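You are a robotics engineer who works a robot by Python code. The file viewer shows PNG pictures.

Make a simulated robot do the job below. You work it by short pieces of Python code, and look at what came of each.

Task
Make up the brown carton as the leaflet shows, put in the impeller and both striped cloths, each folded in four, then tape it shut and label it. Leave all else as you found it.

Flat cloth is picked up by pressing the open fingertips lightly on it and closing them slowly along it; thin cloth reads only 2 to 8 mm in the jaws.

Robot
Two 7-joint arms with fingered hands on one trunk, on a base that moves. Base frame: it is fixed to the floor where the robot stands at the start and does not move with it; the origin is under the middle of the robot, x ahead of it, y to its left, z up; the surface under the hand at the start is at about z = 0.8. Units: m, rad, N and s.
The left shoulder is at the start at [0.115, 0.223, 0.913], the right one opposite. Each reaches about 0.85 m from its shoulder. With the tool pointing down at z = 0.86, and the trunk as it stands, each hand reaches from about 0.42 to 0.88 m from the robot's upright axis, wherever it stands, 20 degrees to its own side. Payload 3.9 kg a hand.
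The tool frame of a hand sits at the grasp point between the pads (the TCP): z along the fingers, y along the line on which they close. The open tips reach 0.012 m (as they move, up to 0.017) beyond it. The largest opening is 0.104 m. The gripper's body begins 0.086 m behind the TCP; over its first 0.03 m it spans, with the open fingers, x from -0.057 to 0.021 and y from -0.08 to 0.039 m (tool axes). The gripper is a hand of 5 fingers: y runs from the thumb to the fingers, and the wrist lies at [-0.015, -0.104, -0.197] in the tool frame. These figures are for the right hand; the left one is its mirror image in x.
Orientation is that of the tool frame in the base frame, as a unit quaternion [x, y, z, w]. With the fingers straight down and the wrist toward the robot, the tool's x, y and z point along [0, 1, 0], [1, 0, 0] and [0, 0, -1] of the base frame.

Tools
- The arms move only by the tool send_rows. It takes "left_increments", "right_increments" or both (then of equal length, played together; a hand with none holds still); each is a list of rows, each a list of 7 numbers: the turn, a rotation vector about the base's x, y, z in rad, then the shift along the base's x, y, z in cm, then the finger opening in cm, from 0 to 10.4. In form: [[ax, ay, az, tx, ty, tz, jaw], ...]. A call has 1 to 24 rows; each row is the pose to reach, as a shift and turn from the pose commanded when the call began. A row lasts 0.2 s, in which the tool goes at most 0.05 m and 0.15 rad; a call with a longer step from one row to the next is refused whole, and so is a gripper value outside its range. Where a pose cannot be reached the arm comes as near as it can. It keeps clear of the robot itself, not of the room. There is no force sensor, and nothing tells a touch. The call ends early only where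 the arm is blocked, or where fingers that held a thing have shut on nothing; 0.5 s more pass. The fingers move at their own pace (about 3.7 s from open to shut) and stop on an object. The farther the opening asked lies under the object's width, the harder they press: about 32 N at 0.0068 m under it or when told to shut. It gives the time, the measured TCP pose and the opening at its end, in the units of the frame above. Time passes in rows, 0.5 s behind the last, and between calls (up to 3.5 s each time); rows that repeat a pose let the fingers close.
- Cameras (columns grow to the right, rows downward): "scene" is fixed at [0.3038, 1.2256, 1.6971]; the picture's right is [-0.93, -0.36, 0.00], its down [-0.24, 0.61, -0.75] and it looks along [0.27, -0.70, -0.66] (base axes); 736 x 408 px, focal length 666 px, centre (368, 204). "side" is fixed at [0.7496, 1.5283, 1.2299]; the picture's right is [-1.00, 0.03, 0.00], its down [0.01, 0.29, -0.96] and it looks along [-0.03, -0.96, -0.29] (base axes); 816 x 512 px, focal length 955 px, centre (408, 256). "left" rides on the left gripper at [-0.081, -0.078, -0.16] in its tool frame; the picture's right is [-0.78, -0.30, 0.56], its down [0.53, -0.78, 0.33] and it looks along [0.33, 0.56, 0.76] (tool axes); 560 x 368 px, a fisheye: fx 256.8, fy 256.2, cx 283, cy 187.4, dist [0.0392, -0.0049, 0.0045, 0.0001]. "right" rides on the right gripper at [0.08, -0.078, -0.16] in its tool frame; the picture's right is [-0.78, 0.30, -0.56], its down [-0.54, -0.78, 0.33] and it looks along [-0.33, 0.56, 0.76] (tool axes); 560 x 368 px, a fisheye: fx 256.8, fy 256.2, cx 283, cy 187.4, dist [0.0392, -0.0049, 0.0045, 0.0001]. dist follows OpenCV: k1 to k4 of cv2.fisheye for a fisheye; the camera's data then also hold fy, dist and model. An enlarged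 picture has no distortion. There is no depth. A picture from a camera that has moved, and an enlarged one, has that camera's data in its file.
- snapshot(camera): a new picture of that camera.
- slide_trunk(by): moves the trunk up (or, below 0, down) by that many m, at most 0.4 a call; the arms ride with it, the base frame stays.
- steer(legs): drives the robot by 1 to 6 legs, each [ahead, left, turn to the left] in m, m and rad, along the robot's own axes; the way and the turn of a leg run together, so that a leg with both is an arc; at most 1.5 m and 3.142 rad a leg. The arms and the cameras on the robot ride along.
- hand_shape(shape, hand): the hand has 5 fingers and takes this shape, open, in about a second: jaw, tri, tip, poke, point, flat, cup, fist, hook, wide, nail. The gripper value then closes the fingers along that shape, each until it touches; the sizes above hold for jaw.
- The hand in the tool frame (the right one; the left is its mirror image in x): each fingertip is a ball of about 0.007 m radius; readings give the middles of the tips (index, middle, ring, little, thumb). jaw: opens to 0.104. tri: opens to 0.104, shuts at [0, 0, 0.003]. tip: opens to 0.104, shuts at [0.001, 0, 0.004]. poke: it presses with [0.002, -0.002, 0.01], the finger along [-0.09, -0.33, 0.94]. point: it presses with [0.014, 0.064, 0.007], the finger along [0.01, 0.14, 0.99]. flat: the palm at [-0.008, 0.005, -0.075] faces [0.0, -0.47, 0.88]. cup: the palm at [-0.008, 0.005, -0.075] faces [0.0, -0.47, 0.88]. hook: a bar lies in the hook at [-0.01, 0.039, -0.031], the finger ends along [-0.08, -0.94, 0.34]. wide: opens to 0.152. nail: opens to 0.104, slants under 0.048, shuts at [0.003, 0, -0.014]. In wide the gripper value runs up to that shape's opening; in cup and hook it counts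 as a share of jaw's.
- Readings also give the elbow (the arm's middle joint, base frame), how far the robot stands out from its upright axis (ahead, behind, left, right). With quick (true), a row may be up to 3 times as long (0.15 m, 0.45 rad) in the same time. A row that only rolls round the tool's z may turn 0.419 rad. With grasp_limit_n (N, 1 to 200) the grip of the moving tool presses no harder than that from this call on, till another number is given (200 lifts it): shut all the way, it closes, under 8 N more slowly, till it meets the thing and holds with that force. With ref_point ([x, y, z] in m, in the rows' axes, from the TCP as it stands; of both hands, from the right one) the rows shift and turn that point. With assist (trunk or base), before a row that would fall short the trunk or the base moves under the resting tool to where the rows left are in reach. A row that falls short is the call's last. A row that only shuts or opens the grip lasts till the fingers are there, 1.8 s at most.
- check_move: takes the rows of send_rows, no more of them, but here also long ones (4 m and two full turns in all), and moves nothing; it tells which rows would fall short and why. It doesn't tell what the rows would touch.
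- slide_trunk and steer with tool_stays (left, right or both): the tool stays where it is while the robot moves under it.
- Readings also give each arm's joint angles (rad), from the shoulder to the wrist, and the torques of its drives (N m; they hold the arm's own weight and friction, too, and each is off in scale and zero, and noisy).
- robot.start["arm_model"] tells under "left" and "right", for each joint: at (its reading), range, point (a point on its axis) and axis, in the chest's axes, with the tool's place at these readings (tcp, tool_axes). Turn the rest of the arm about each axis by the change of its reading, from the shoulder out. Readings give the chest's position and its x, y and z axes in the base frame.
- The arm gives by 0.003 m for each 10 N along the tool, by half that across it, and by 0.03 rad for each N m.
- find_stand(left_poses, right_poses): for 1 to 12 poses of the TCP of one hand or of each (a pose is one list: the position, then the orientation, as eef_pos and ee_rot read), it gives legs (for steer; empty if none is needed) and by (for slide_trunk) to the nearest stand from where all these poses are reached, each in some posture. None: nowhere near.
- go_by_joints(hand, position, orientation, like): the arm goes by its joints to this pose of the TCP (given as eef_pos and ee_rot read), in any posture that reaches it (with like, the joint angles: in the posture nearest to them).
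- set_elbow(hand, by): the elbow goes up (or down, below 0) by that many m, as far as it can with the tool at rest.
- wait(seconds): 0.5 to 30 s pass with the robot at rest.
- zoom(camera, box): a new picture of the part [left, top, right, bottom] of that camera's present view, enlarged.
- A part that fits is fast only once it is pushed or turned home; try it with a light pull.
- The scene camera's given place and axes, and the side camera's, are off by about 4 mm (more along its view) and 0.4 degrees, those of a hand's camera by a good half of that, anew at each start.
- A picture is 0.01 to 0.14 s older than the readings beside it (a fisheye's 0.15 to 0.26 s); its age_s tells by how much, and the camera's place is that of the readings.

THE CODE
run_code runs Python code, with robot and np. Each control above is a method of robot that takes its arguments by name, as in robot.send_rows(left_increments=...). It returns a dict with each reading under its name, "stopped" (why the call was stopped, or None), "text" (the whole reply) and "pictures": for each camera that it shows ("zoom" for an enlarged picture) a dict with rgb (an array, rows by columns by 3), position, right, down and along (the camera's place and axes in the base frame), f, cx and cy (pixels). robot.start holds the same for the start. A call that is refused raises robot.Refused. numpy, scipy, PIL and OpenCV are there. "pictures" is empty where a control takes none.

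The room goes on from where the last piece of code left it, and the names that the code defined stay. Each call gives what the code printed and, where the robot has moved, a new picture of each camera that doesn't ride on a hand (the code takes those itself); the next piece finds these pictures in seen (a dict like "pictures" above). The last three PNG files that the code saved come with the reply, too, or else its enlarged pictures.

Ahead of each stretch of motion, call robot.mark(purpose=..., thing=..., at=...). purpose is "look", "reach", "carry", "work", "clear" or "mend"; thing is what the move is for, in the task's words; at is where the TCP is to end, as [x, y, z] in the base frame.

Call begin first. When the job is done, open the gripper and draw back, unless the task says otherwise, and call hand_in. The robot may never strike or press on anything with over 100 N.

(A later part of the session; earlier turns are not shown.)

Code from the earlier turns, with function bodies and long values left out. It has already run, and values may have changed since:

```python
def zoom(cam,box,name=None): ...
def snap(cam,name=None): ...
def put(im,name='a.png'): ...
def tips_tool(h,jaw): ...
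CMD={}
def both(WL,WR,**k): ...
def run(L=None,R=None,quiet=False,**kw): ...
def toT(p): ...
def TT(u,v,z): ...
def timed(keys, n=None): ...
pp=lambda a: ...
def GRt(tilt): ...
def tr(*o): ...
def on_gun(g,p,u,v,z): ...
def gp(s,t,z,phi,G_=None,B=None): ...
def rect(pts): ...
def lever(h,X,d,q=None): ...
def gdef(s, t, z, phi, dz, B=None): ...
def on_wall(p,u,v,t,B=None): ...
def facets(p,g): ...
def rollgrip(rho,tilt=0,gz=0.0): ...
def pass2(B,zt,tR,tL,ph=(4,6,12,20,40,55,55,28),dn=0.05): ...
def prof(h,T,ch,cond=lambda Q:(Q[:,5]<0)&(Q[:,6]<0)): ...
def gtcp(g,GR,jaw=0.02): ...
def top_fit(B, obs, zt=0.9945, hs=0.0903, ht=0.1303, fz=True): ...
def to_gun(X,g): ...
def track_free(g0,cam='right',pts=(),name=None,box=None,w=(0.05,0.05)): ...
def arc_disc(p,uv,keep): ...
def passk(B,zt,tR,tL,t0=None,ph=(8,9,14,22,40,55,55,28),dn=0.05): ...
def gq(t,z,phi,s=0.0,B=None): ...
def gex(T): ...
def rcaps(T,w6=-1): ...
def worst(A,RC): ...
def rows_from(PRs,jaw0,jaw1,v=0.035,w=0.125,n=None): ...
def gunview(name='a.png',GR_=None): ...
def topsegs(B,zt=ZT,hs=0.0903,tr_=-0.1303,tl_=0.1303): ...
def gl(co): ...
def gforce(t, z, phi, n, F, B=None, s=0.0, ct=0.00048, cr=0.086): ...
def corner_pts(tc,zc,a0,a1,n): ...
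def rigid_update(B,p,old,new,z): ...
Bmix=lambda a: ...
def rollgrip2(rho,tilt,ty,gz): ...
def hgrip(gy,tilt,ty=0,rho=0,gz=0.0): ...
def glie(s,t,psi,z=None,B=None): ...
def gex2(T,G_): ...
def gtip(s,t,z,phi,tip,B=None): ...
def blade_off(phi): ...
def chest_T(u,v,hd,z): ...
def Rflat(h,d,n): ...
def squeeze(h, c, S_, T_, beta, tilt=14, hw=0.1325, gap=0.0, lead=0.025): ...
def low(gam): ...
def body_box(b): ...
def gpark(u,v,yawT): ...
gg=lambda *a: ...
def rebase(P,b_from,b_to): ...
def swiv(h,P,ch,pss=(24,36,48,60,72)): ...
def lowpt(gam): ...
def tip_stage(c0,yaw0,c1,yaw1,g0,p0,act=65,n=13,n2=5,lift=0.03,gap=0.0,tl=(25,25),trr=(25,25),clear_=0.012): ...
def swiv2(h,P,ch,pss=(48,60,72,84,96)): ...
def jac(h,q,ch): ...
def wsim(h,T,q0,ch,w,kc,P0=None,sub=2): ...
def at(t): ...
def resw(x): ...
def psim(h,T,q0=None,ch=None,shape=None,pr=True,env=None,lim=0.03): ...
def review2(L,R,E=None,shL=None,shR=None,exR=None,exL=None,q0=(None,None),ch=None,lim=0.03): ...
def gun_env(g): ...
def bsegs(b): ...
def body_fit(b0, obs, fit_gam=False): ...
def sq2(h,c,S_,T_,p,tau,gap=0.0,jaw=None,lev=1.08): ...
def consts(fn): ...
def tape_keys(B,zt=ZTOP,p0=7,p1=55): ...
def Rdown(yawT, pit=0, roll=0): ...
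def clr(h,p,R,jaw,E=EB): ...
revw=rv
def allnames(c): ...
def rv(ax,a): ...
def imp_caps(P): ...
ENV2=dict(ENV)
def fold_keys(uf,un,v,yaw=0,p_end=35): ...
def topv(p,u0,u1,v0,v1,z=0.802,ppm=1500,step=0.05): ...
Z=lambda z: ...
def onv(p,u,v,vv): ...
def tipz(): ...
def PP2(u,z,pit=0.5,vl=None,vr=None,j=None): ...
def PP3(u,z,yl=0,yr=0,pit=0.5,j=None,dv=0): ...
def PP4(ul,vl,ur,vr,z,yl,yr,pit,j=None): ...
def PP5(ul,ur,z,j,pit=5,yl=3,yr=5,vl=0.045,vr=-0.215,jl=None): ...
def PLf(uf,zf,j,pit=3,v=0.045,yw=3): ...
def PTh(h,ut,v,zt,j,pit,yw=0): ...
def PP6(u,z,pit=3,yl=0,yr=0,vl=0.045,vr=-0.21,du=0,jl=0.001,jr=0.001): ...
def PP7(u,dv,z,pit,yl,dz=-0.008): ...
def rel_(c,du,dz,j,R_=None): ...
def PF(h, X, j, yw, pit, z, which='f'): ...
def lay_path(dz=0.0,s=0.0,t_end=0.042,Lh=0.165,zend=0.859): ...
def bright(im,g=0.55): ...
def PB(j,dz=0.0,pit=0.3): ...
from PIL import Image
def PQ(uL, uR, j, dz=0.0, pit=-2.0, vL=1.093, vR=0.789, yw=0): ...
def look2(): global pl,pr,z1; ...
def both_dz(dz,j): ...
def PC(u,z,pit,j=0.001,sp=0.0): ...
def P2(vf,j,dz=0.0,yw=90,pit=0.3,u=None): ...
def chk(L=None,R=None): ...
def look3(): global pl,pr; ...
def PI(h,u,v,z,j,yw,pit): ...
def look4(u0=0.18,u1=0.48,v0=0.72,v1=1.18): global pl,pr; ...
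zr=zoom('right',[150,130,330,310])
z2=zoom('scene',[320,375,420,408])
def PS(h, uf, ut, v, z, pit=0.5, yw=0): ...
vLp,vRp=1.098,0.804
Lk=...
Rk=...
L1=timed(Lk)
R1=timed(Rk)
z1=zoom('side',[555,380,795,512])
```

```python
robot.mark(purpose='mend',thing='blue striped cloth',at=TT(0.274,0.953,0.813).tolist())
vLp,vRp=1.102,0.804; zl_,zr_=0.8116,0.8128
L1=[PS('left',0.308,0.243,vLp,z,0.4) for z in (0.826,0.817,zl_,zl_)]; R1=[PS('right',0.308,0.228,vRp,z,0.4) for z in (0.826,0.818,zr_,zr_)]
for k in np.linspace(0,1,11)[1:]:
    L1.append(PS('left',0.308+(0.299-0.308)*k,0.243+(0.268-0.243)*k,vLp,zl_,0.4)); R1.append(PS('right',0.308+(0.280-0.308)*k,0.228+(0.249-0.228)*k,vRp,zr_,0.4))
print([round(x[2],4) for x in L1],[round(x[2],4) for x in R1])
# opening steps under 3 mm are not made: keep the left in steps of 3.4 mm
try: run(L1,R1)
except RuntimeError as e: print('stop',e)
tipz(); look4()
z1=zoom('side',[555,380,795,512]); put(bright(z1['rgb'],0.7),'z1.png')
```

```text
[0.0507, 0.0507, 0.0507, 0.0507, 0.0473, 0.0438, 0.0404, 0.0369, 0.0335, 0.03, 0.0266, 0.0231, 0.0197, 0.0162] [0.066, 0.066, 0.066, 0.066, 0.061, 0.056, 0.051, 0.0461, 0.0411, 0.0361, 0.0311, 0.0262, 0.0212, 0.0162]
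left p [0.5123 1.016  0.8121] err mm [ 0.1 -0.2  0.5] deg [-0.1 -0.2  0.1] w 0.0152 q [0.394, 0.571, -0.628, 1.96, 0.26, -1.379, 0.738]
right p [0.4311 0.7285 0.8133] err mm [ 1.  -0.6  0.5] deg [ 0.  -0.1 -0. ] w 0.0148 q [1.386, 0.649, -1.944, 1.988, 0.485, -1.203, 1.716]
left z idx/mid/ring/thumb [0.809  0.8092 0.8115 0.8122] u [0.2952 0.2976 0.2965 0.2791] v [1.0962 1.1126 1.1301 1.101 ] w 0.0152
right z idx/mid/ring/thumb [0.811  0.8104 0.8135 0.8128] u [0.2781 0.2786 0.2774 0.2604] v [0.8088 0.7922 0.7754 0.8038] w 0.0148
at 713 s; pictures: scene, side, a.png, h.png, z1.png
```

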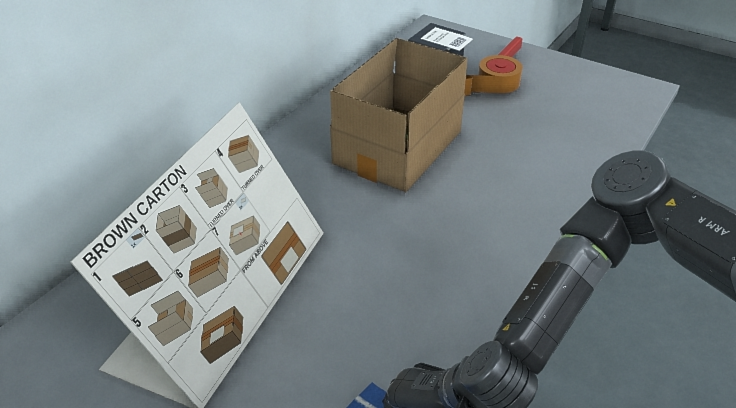

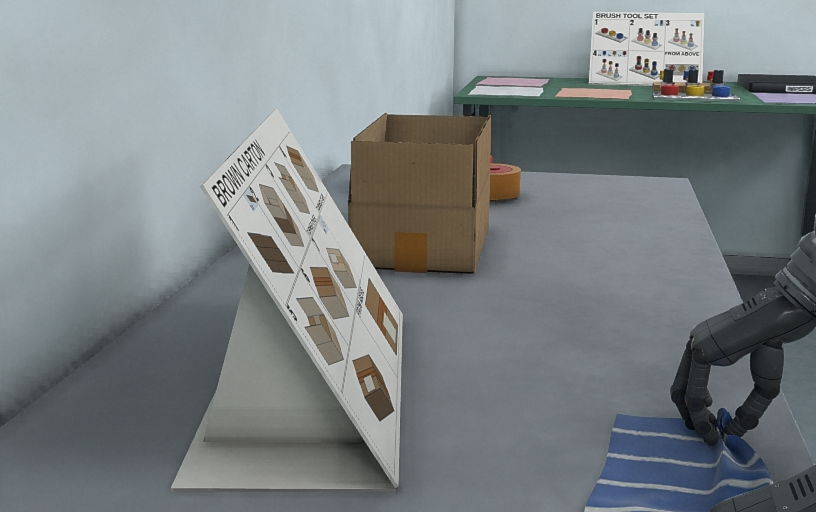

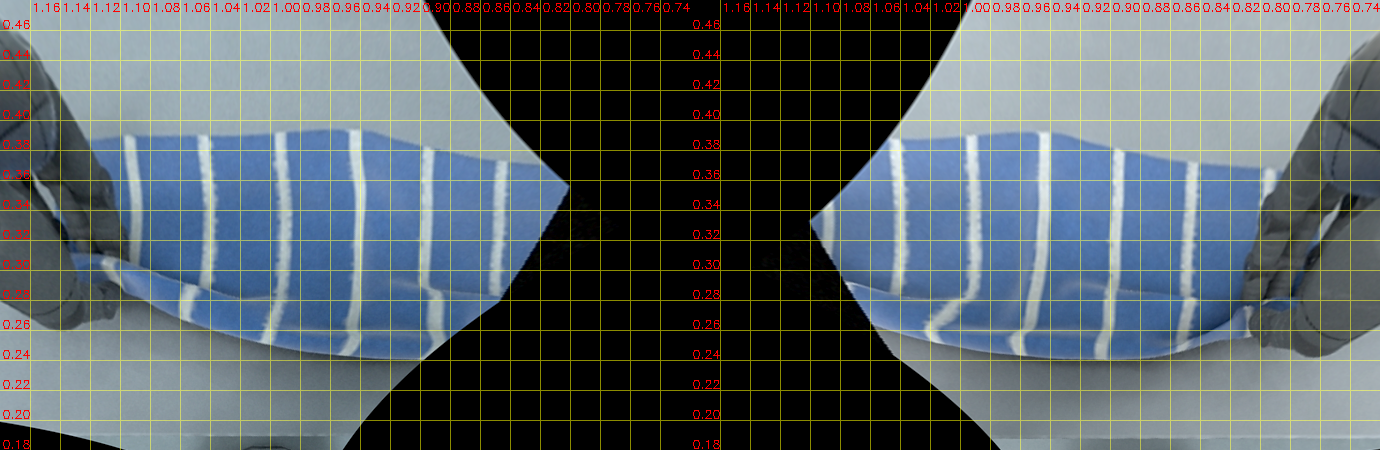

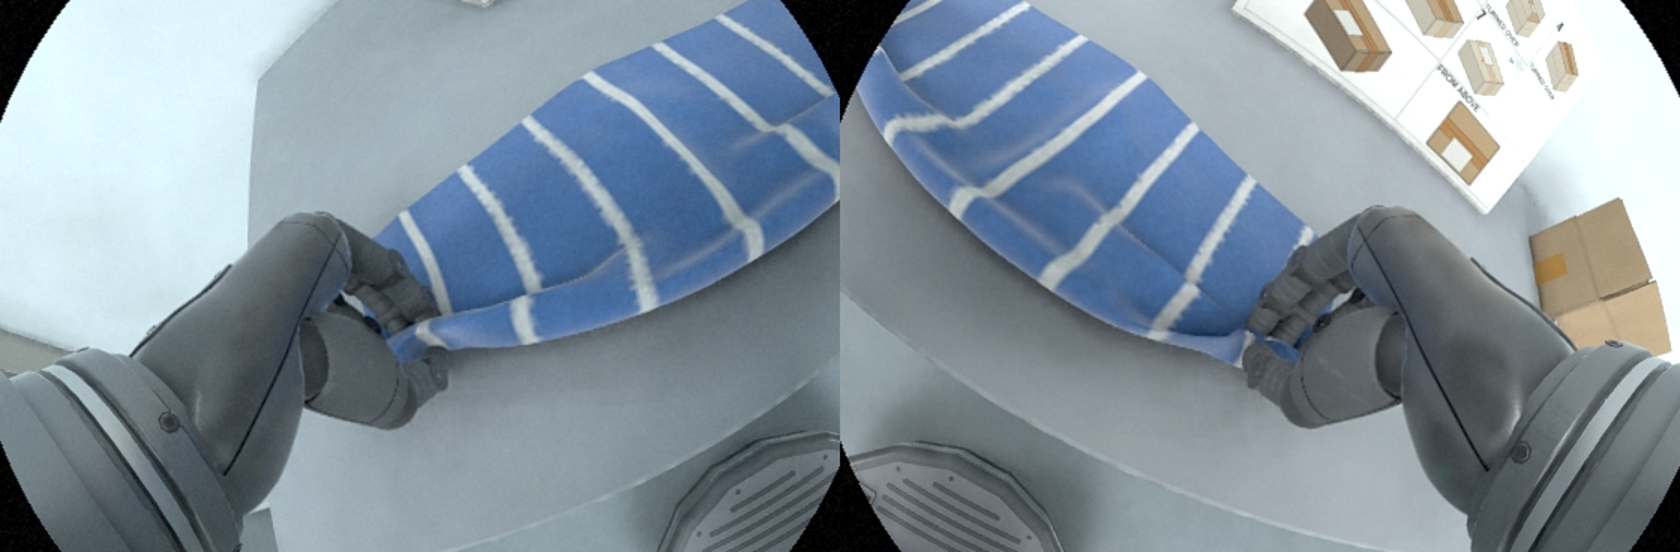

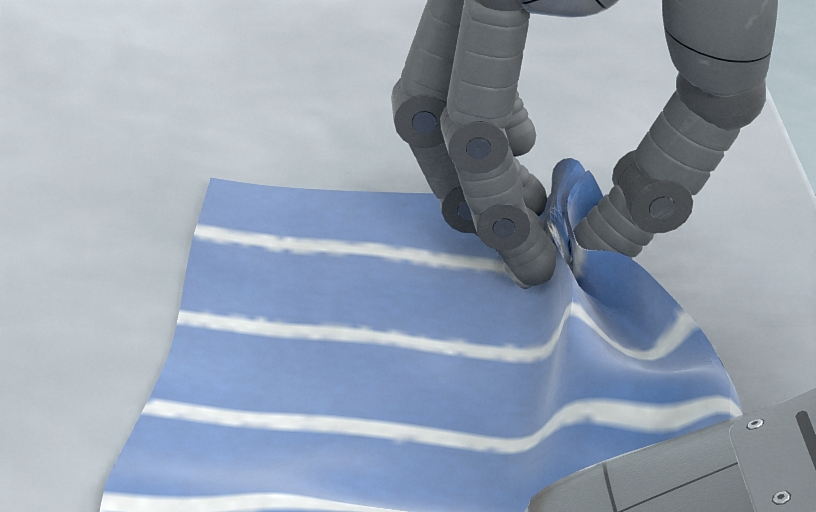

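```python
pL,RL,_=CMD['left']; pR,RRt,_=CMD['right']
S=[both_dz(0.0003,0.013),both_dz(0.001,0.001),both_dz(0.001,0.001),both_dz(0.001,0.001)]+[both_dz(d,0.001) for d in (0.004,0.009,0.016,0.024,0.032,0.04)]
try: run([s[0] for s in S],[s[1] for s in S])
except RuntimeError as e: print('stop',e)
tipz(); look4()
z1=zoom('side',[555,340,815,503]); put(bright(z1['rgb'],0.7),'z1.png')
```

```text
left p [0.5125 1.0161 0.8521] err mm [ 0.3 -0.1  0.5] deg [-0.1 -0.3  0.1] w 0.0104 q [0.452, 0.574, -0.599, 2.03, 0.314, -1.492, 0.728]
right p [0.4304 0.7282 0.8529] err mm [ 0.3 -0.9  0.1] deg [-0. -0. -0.] w 0.0096 q [1.468, 0.675, -1.915, 2.059, 0.579, -1.248, 1.682]
left z idx/mid/ring/thumb [0.8489 0.8494 0.8525 0.8508] u [0.2938 0.2963 0.2919 0.2795] v [1.0966 1.113  1.1299 1.1018] w 0.0104
right z idx/mid/ring/thumb [0.8497 0.85   0.8523 0.8523] u [0.2762 0.2775 0.2736 0.2597] v [0.8097 0.7919 0.7749 0.8049] w 0.0096
at 716 s; pictures: scene, side, a.png, h.png, z1.png
```

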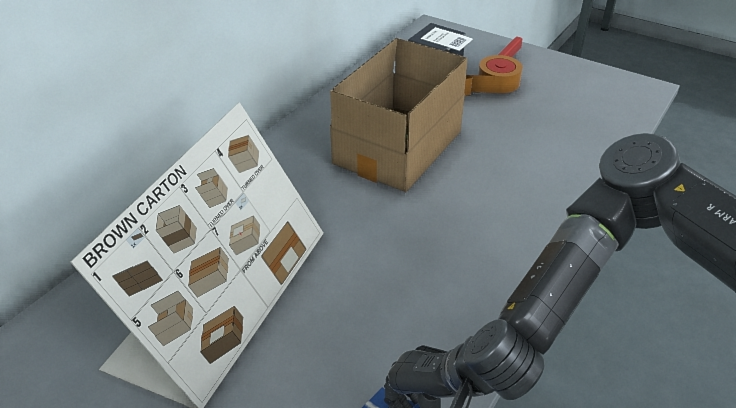

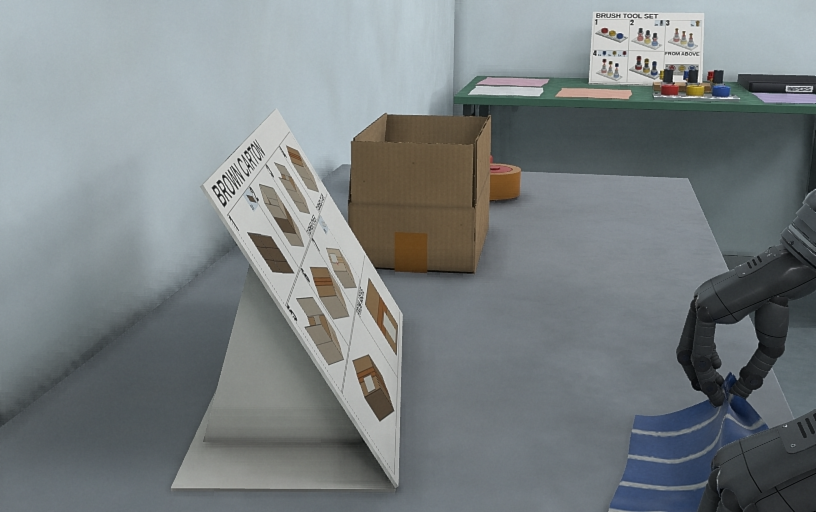

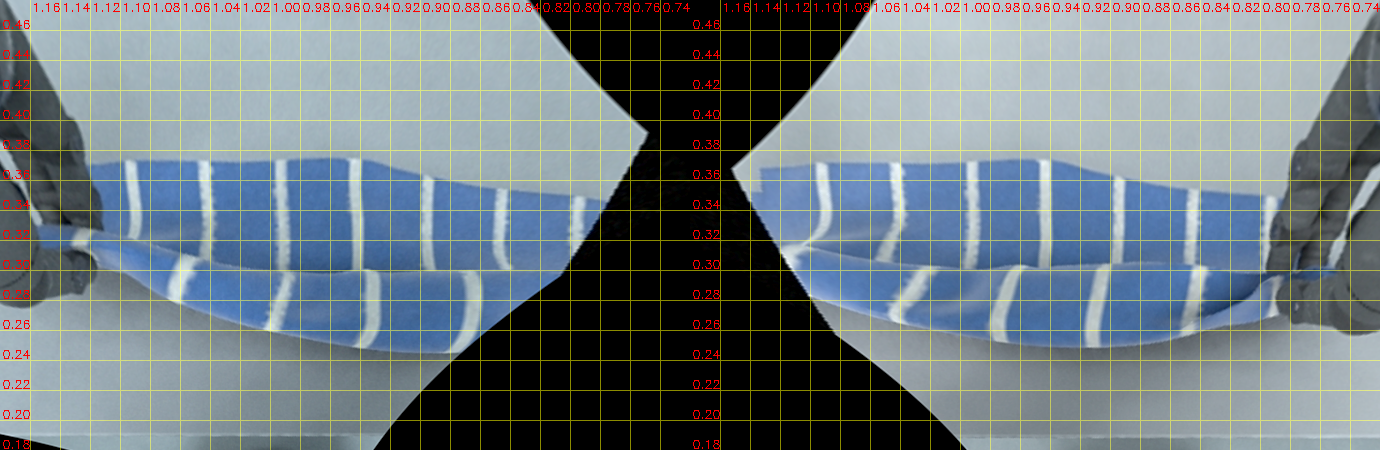

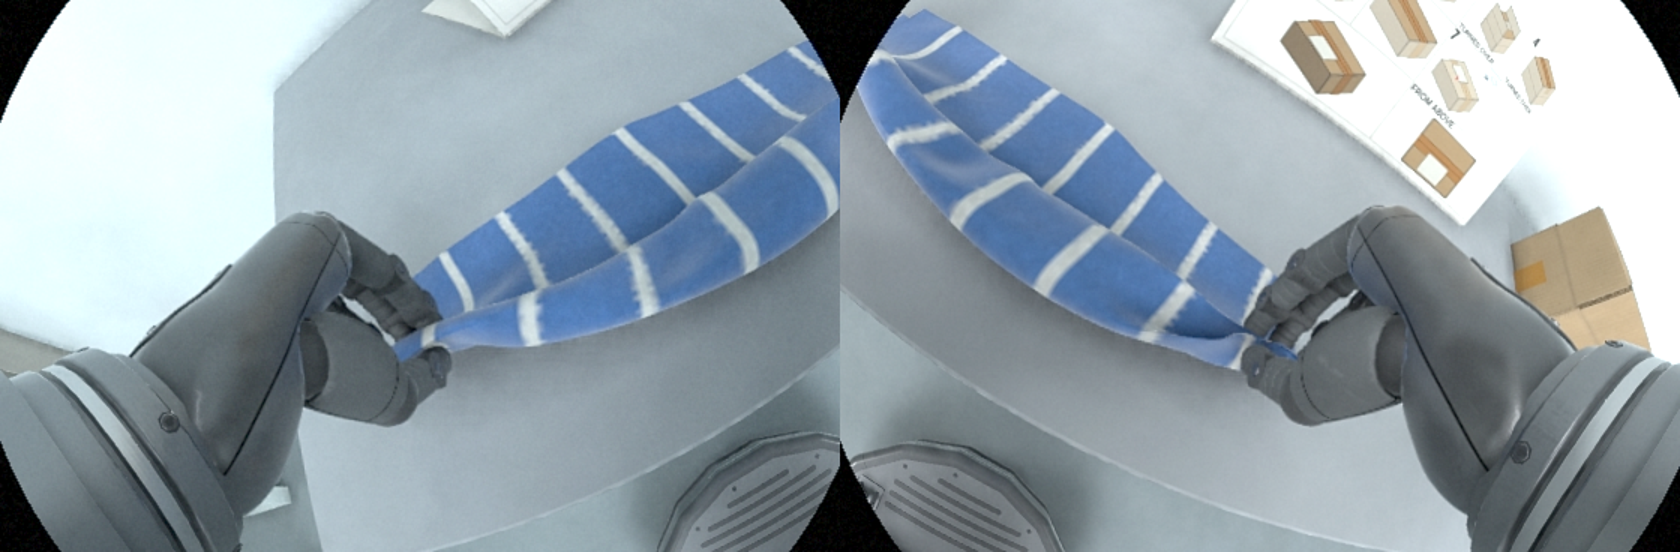

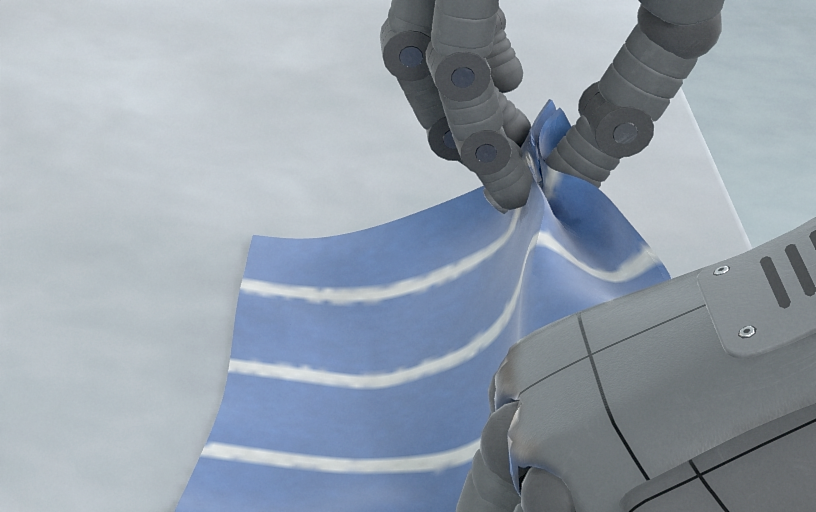

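```python
vL_=toT(pL)[1]; vR_=toT(pR)[1]; print(toT(pL),toT(pR))
def PC(u,z,pit,j=0.001,sp=0.0,du=0.0,yw=0): return (TT(u,vL_+sp,z),Rdown(-yw,pit),j),(TT(u+du,vR_-sp,z+0.001),Rdown(yw,pit),j)
K1=[PC(0.31,0.895,0.4,du=-0.012),PC(0.37,0.94,2,du=-0.004),PC(0.44,0.945,4,sp=0.001)]
L1,R1=both([k[0] for k in K1],[k[1] for k in K1],n=13)
robot.mark(purpose='mend',thing='blue striped cloth',at=TT(0.44,0.953,0.945).tolist())
run(L1,R1)
pl=snap('left'); pr=snap('right')
im=np.hstack([bright(pl['rgb'],0.7),bright(pr['rgb'],0.7)])
Image.fromarray(im.astype(np.uint8)).resize((im.shape[1]*3//2,im.shape[0]*3//2)).save('h.png')
z2=zoom('scene',[200,290,413,408]); put(bright(z2['rgb'],0.7),'z2.png')
```

```text
[0.2839 1.102  0.8116] [0.2649 0.804  0.8128]
left p [0.6652 0.9836 0.9449] err mm [ 0.3 -0.3 -0.1] deg [0.  0.2 0. ] w 0.0104 q [0.901, 0.394, -0.595, 1.518, 0.421, -1.44, 0.522]
right p [0.6015 0.6907 0.9456] err mm [ 0.5 -0.1 -0.4] deg [-0.1 -0.1  0.1] w 0.0096 q [1.62, 0.515, -1.778, 1.491, 0.92, -1.037, 1.23]
at 719 s; pictures: scene, side, h.png, z2.png
```

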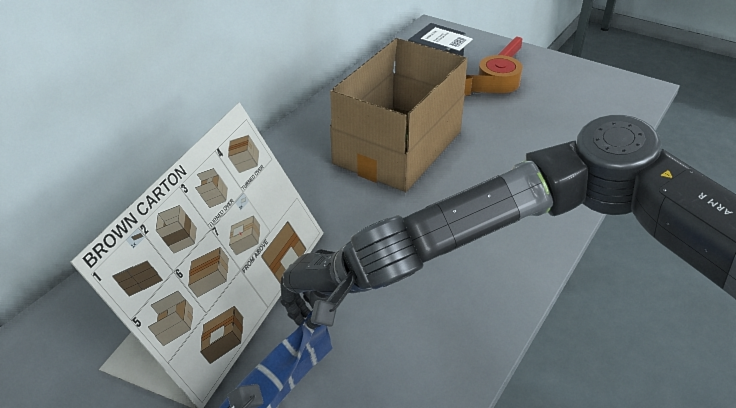

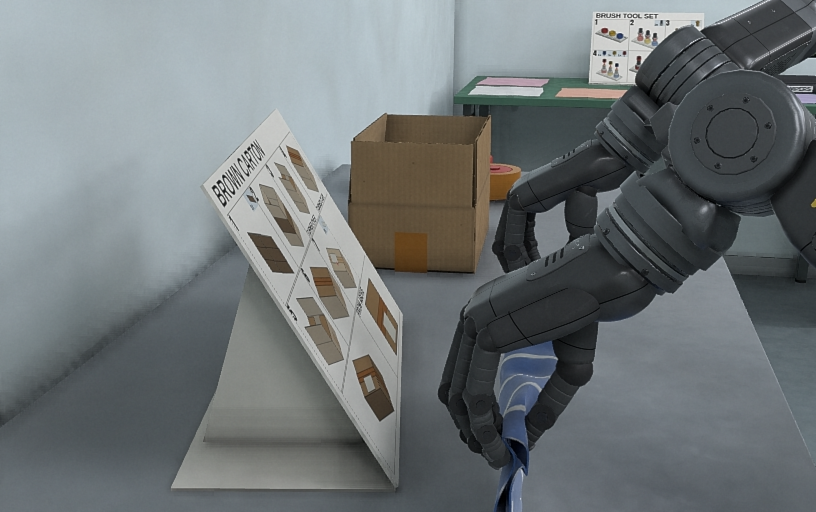

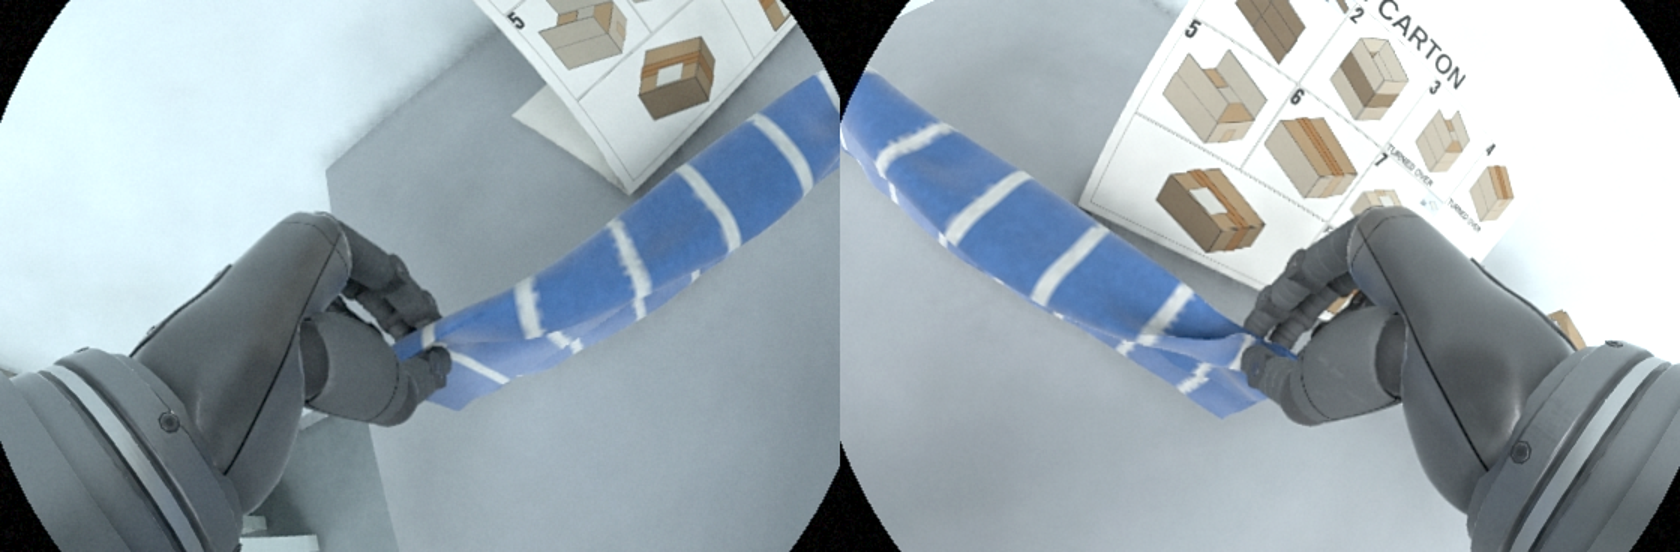

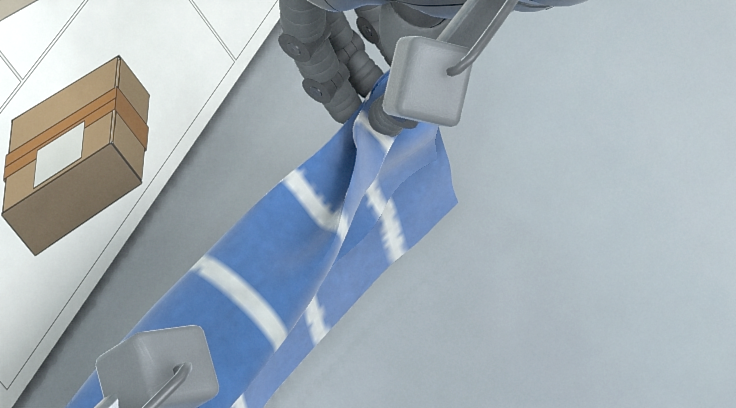

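```python
z2=zoom('scene',[250,315,380,387]); put(bright(z2['rgb'],0.6),'z2.png')
zr=zoom('right',[170,190,300,320]); zl=zoom('left',[260,190,390,320]); put(np.hstack([bright(zl['rgb'],0.6),bright(zr['rgb'],0.6)]),'z3.png')
```

```text
at 719 s; pictures: z2.png, z3.png
```

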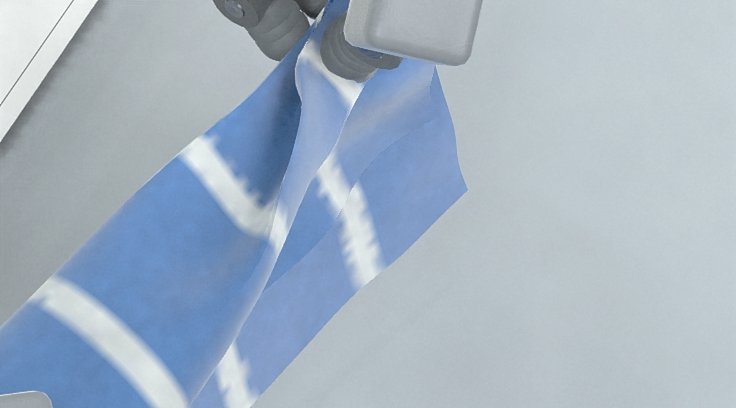

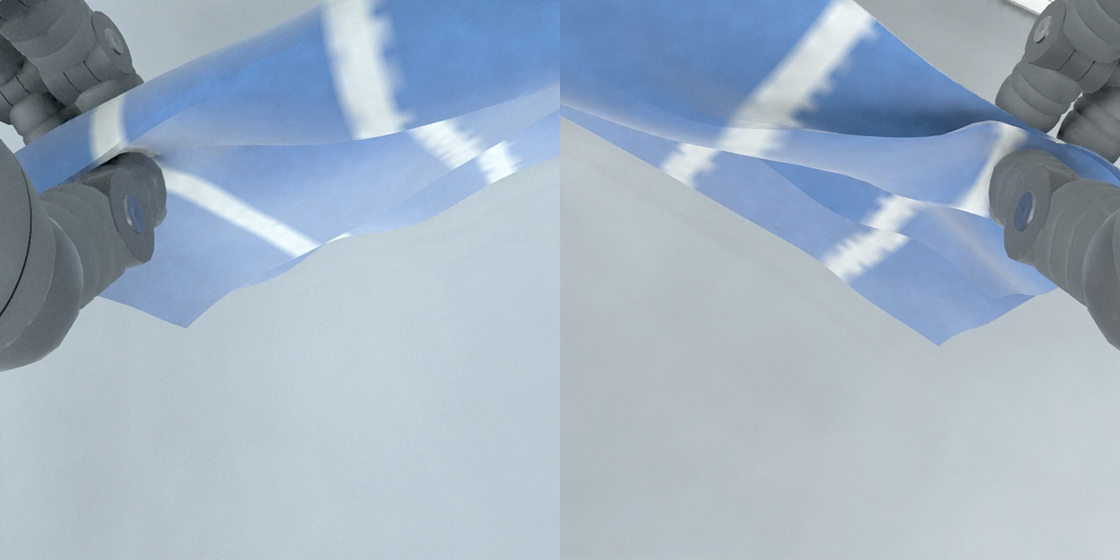

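```python
for nm,a,b in [('far corner',(467,190),(938-560,345)),('near corner',(436,118),(1003-560,302)),('far s7',(372,280),(838-560,272)),('near s7',(346,200),(883-560,228))]:
    print(nm,np.round(toT(tr((z2,*a),(zr,*b))),4))
print(np.round(toT(CMD['right'][0]),4))
```

```text
far corner [0.4352 0.7612 0.8371]
near corner [0.4527 0.7501 0.8456]
far s7 [0.447  0.7914 0.8199]
near s7 [0.4474 0.7992 0.8644]
[0.44  0.803 0.946]
at 719 s; pictures: none, as the robot has not moved
```

```python
K2=[PC(0.42,0.93,7),PC(0.39,0.905,14),PC(0.35,0.865,24),PC(0.315,0.834,30),PC(0.285,0.8205,33)]
L1,R1=both([k[0] for k in K2],[k[1] for k in K2],n=17)
robot.mark(purpose='mend',thing='blue striped cloth',at=TT(0.285,0.953,0.82).tolist())
run(L1,R1); look4()
```

```text
left p [0.5129 1.016  0.8212] err mm [-0.3  0.   0.7] deg [-0.3  0.1 -0.1] w 0.0104 q [0.021, 0.559, -0.565, 2.047, -0.487, -0.843, 1.037]
right p [0.4497 0.7243 0.8214] err mm [-0.  -0.5 -0.1] deg [ 0.2  0.1 -0.2] w 0.0096 q [1.162, 0.63, -2.021, 2.009, -0.339, -1.471, 1.993]
at 724 s; pictures: scene, side, a.png, h.png
```

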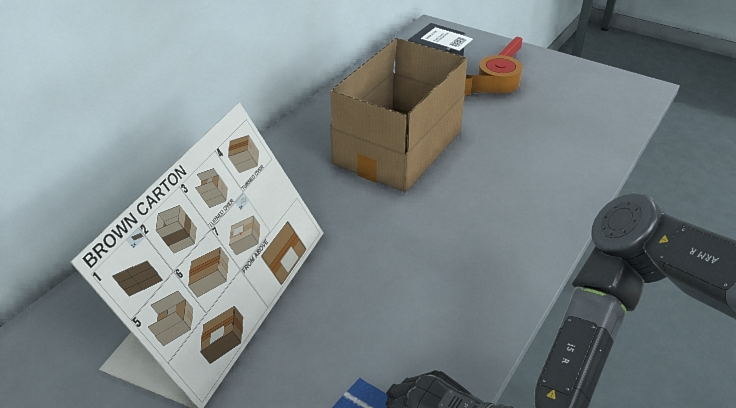

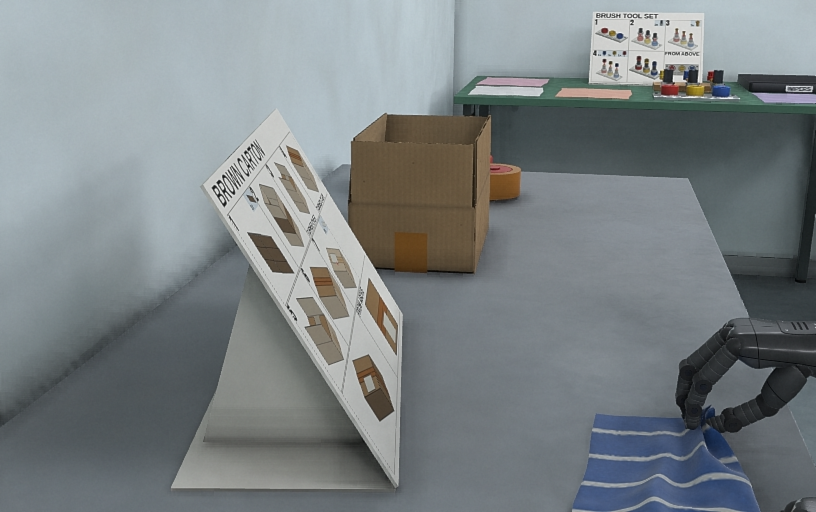

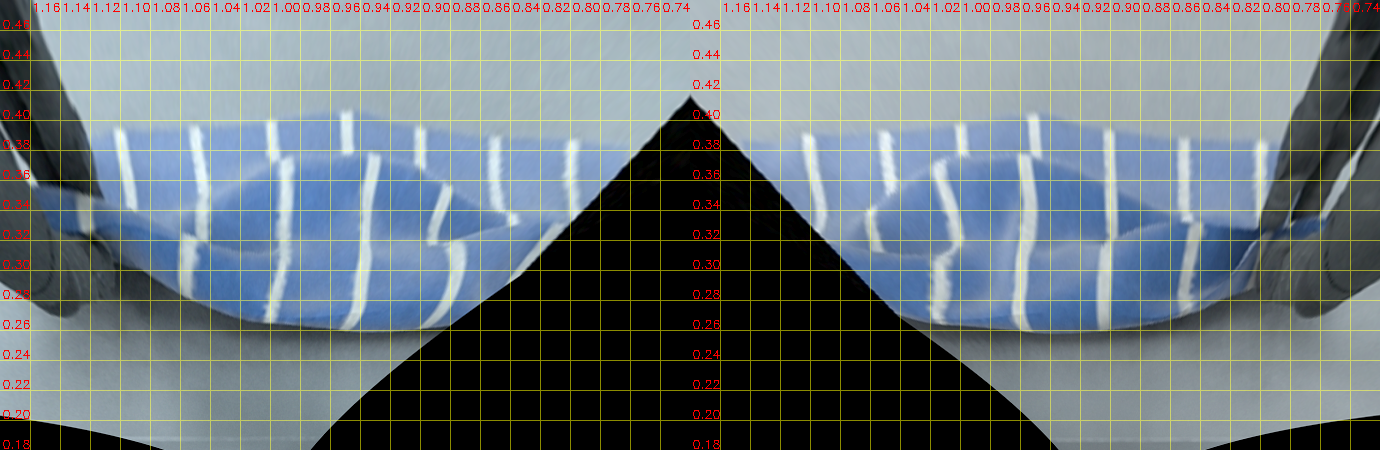

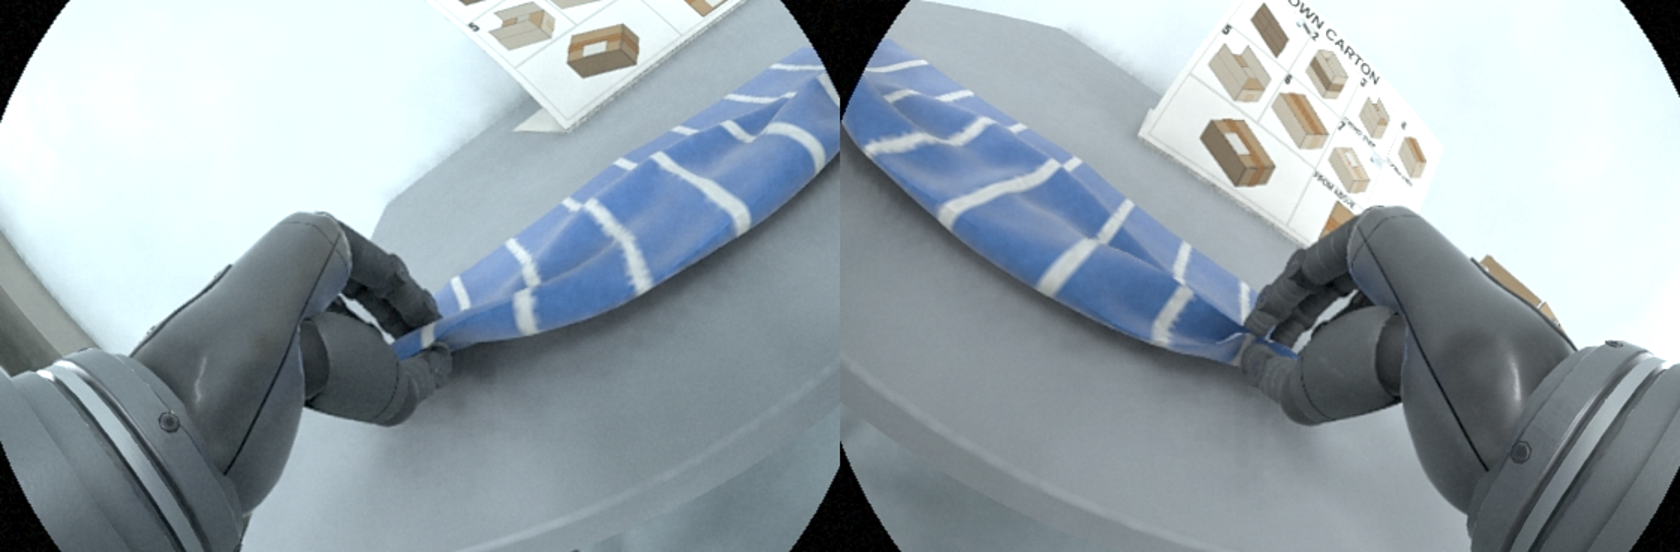

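```python
K1=[PC(0.295,0.85,24),PC(0.30,0.91,12),PC(0.295,0.955,5,sp=0.001)]
K2=[PC(0.315,0.936,2,sp=0.001),PC(0.35,0.905,-4,sp=0.001),PC(0.395,0.862,-12,sp=0.001),PC(0.43,0.835,-18,sp=0.001),PC(0.455,0.823,-22,sp=0.001)]
L1,R1=both([k[0] for k in K1+K2],[k[1] for k in K1+K2],n=24)
o=revw(L1,R1,ENV2)
L1,R1=both([k[0] for k in K1],[k[1] for k in K1],n=10)
robot.mark(purpose='mend',thing='blue striped cloth',at=TT(0.295,0.953,0.955).tolist())
run(L1,R1)
pl=snap('left'); pr=snap('right')
im=np.hstack([bright(pl['rgb'],0.7),bright(pr['rgb'],0.7)])
Image.fromarray(im.astype(np.uint8)).resize((im.shape[1]*3//2,im.shape[0]*3//2)).save('h.png')
```

```text
left n 24 ikerr 0.0000 margin 0.30 (J6 row 10) elbow z min 0.909 q [ 1.12  0.13 -0.65  0.61  0.57 -1.33  0.24] {'table': (0.008, 0)}
right n 24 ikerr 0.0000 margin 0.41 (J4 row 9) elbow z min 1.070 q [ 1.35  0.12 -1.55  0.55  1.32 -1.13  0.49] {'table': (0.009, 0)}
 arms 0.098 row 0 chest 0.148 steps [0.018, 0.056] [0.018, 0.056]
  near: table:L 0.008@0, table:R 0.009@0
left p [0.524  1.0144 0.9546] err mm [ 0.8 -0.4 -0.4] deg [0.1 0.  0. ] w 0.0104 q [0.618, 0.538, -0.508, 2.136, 0.389, -1.716, 0.682]
right p [0.4601 0.7207 0.9561] err mm [ 0.8 -1.   0.1] deg [-0.1  0.1  0. ] w 0.0096 q [1.616, 0.714, -1.758, 2.101, 0.75, -1.34, 1.546]
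at 727 s; pictures: scene, side, h.png
```

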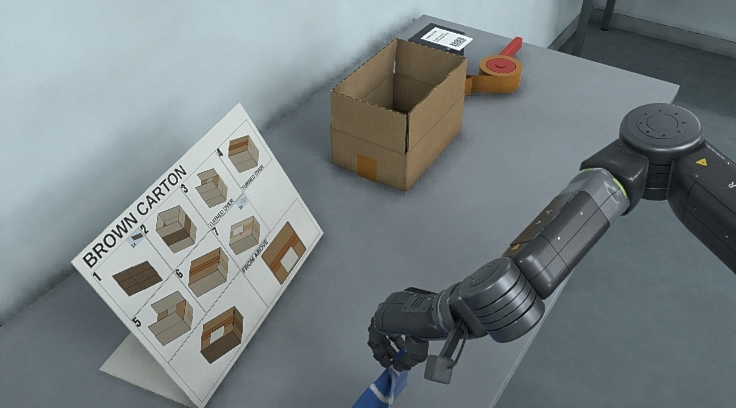

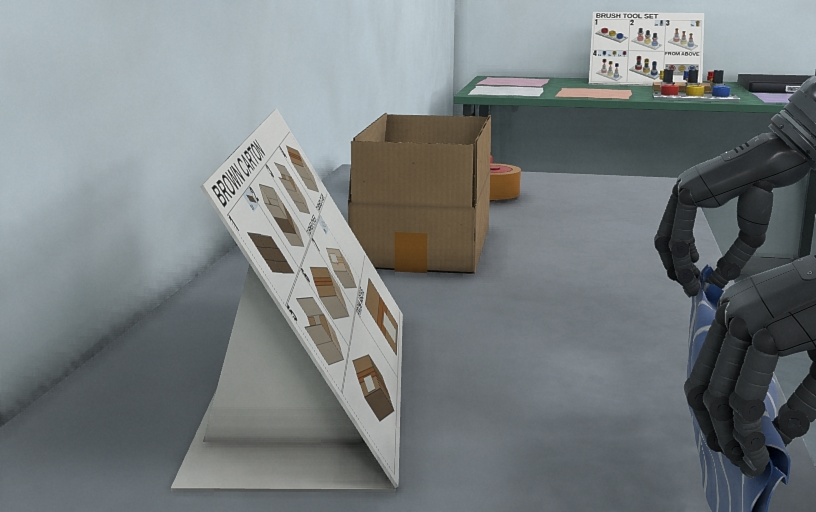

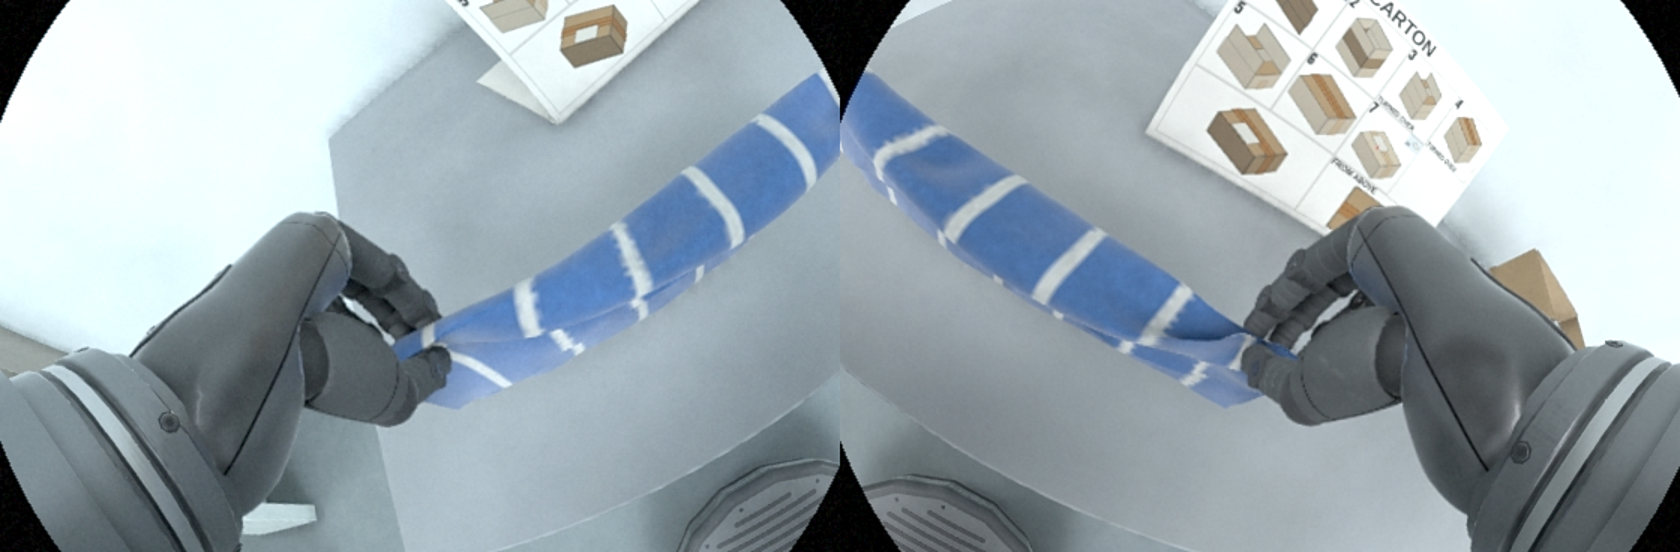

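```python
K2=[PC(0.308,0.934,3,sp=0.001),PC(0.343,0.903,-3,sp=0.001),PC(0.387,0.862,-10,sp=0.001),PC(0.42,0.834,-15,sp=0.001),PC(0.445,0.8215,-18,sp=0.001)]
L1,R1=both([k[0] for k in K2],[k[1] for k in K2],n=18)
o=revw(L1,R1,ENV2)
robot.mark(purpose='mend',thing='blue striped cloth',at=TT(0.445,0.953,0.822).tolist())
run(L1,R1); look4(0.24,0.54)
```

```text
left n 18 ikerr 0.0000 margin 0.31 (J6 row 0) elbow z min 0.964 q [ 1.01  0.21 -0.65  0.87  0.54 -1.36  0.32] {'table': (0.008, 17)}
right n 18 ikerr 0.0000 margin 0.43 (J4 row 0) elbow z min 1.117 q [ 1.36  0.24 -1.64  0.83  1.27 -1.06  0.68] {'table': (0.009, 17)}
 arms 0.100 row 3 chest 0.206 steps [0.013, 0.03] [0.013, 0.03]
  near: table:L 0.008@17, table:R 0.009@17
left p [0.6702 0.9826 0.8218] err mm [ 0.4 -0.3  0.3] deg [-0.2 -0.1 -0.2] w 0.0104 q [0.984, 0.209, -0.602, 0.906, 0.501, -1.379, 0.312]
right p [0.6065 0.6891 0.8214] err mm [ 0.7 -0.7 -1.1] deg [-0.   0.  -0.3] w 0.0096 q [1.386, 0.257, -1.688, 0.857, 1.3, -1.045, 0.714]
at 731 s; pictures: scene, side, a.png, h.png
```

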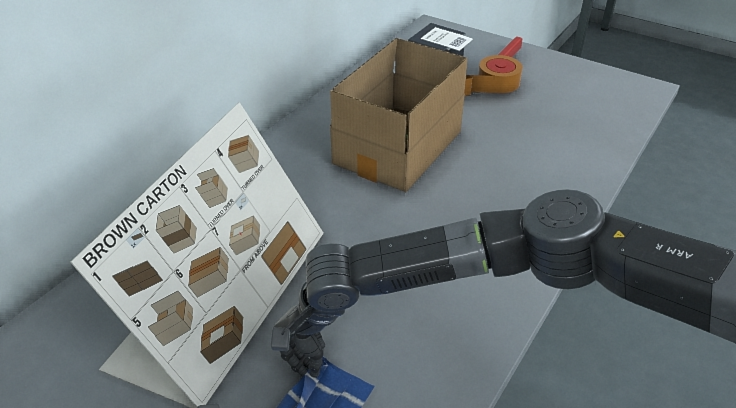

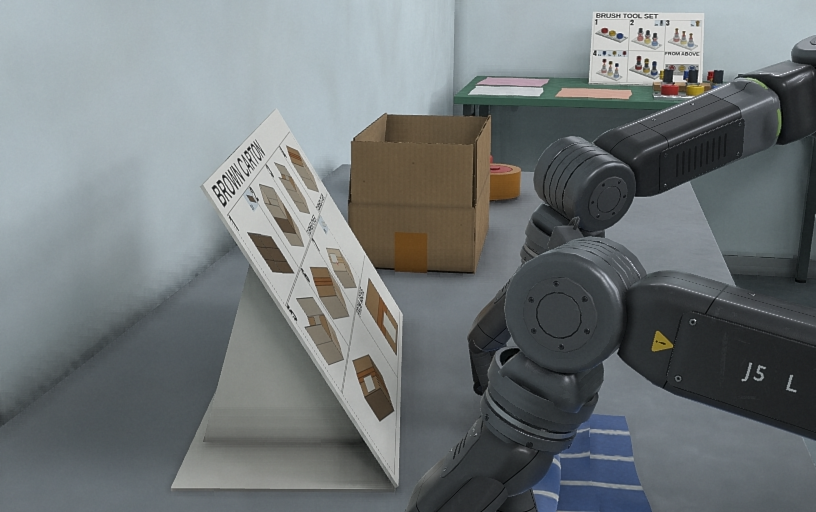

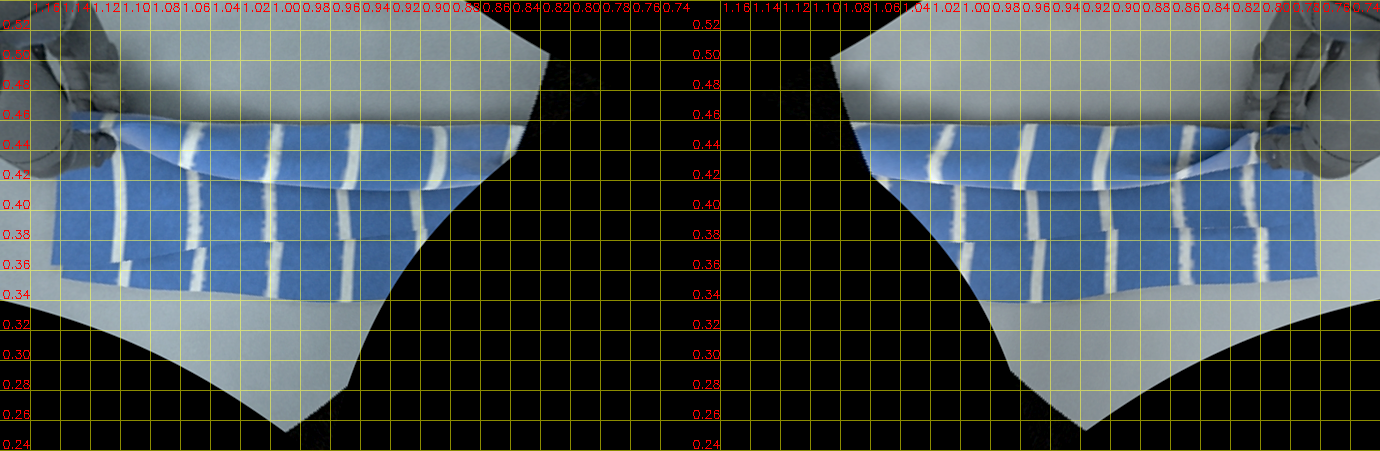

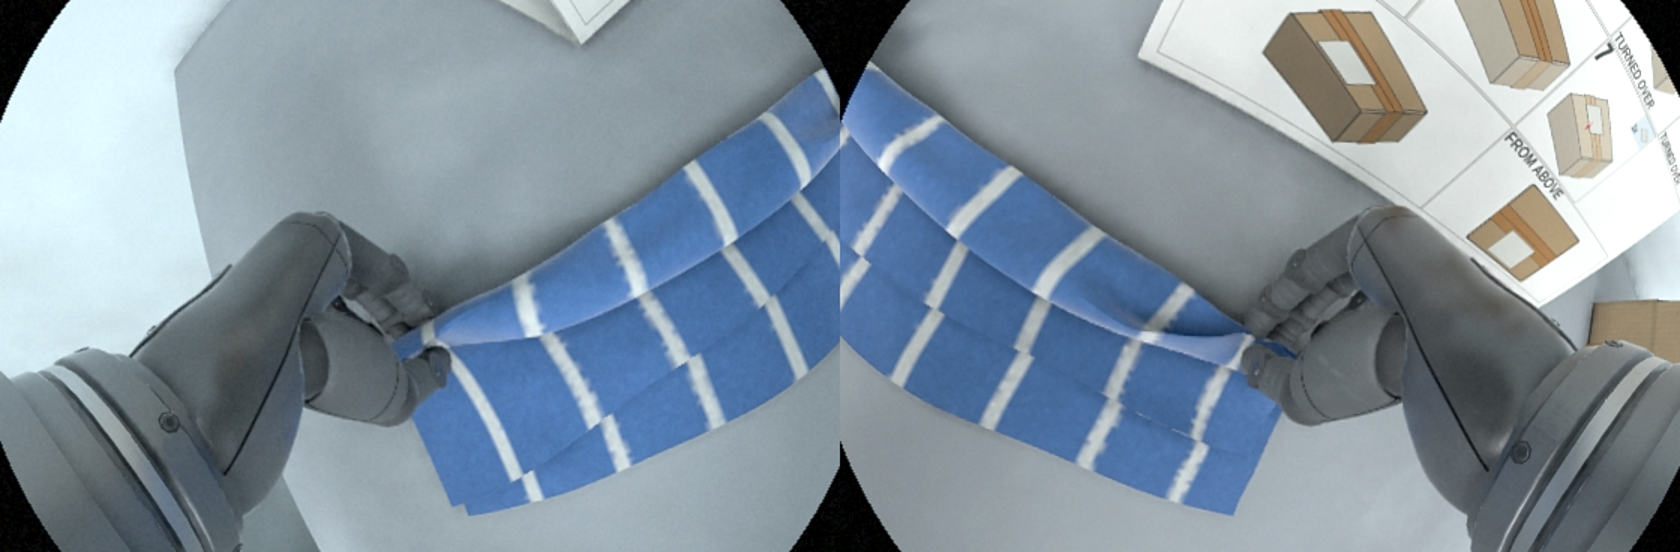

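```python
robot.mark(purpose='mend',thing='blue striped cloth',at=TT(0.375,0.953,0.86).tolist())
keys=[(2,PC(0.449,0.824,-18,0.014)),(4,PC(0.453,0.834,-17,0.026)),(7,PC(0.44,0.87,-10,0.034)),(12,PC(0.378,0.865,0,0.04,sp=-0.012))]
L1=timed([(0,CMD['left'])]+[(r,k[0]) for r,k in keys]); R1=timed([(0,CMD['right'])]+[(r,k[1]) for r,k in keys])
o=revw(L1,R1,ENV2)
run(L1,R1); look4(0.24,0.54)
z2=zoom('scene',[250,335,400,408]); put(bright(z2['rgb'],0.6),'z2.png')
```

```text
left n 12 ikerr 0.0000 margin 0.57 (J6 row 6) elbow z min 0.959 q [ 0.67  0.41 -0.6   1.66  0.34 -1.43  0.58] {'table': (0.008, 0)}
right n 12 ikerr 0.0000 margin 0.63 (J2 row 2) elbow z min 1.121 q [ 1.42  0.54 -1.73  1.63  0.75 -1.11  1.35] {'table': (0.009, 0)}
 arms 0.074 row 11 chest 0.302 steps [0.017, 0.047] [0.017, 0.047]
  near: table:L 0.008@0, table:R 0.009@0
left p [0.602  0.9843 0.8645] err mm [ 0.5 -0.2 -0.5] deg [ 0.2 -0.   0.1] w 0.0396 q [0.681, 0.417, -0.611, 1.667, 0.346, -1.433, 0.597]
right p [0.5434 0.7154 0.8657] err mm [ 0.2 -1.3 -0.3] deg [-0.1  0.1 -0.3] w 0.0384 q [1.487, 0.531, -1.822, 1.628, 0.782, -1.073, 1.408]
at 734 s; pictures: scene, side, a.png, h.png, z2.png
```

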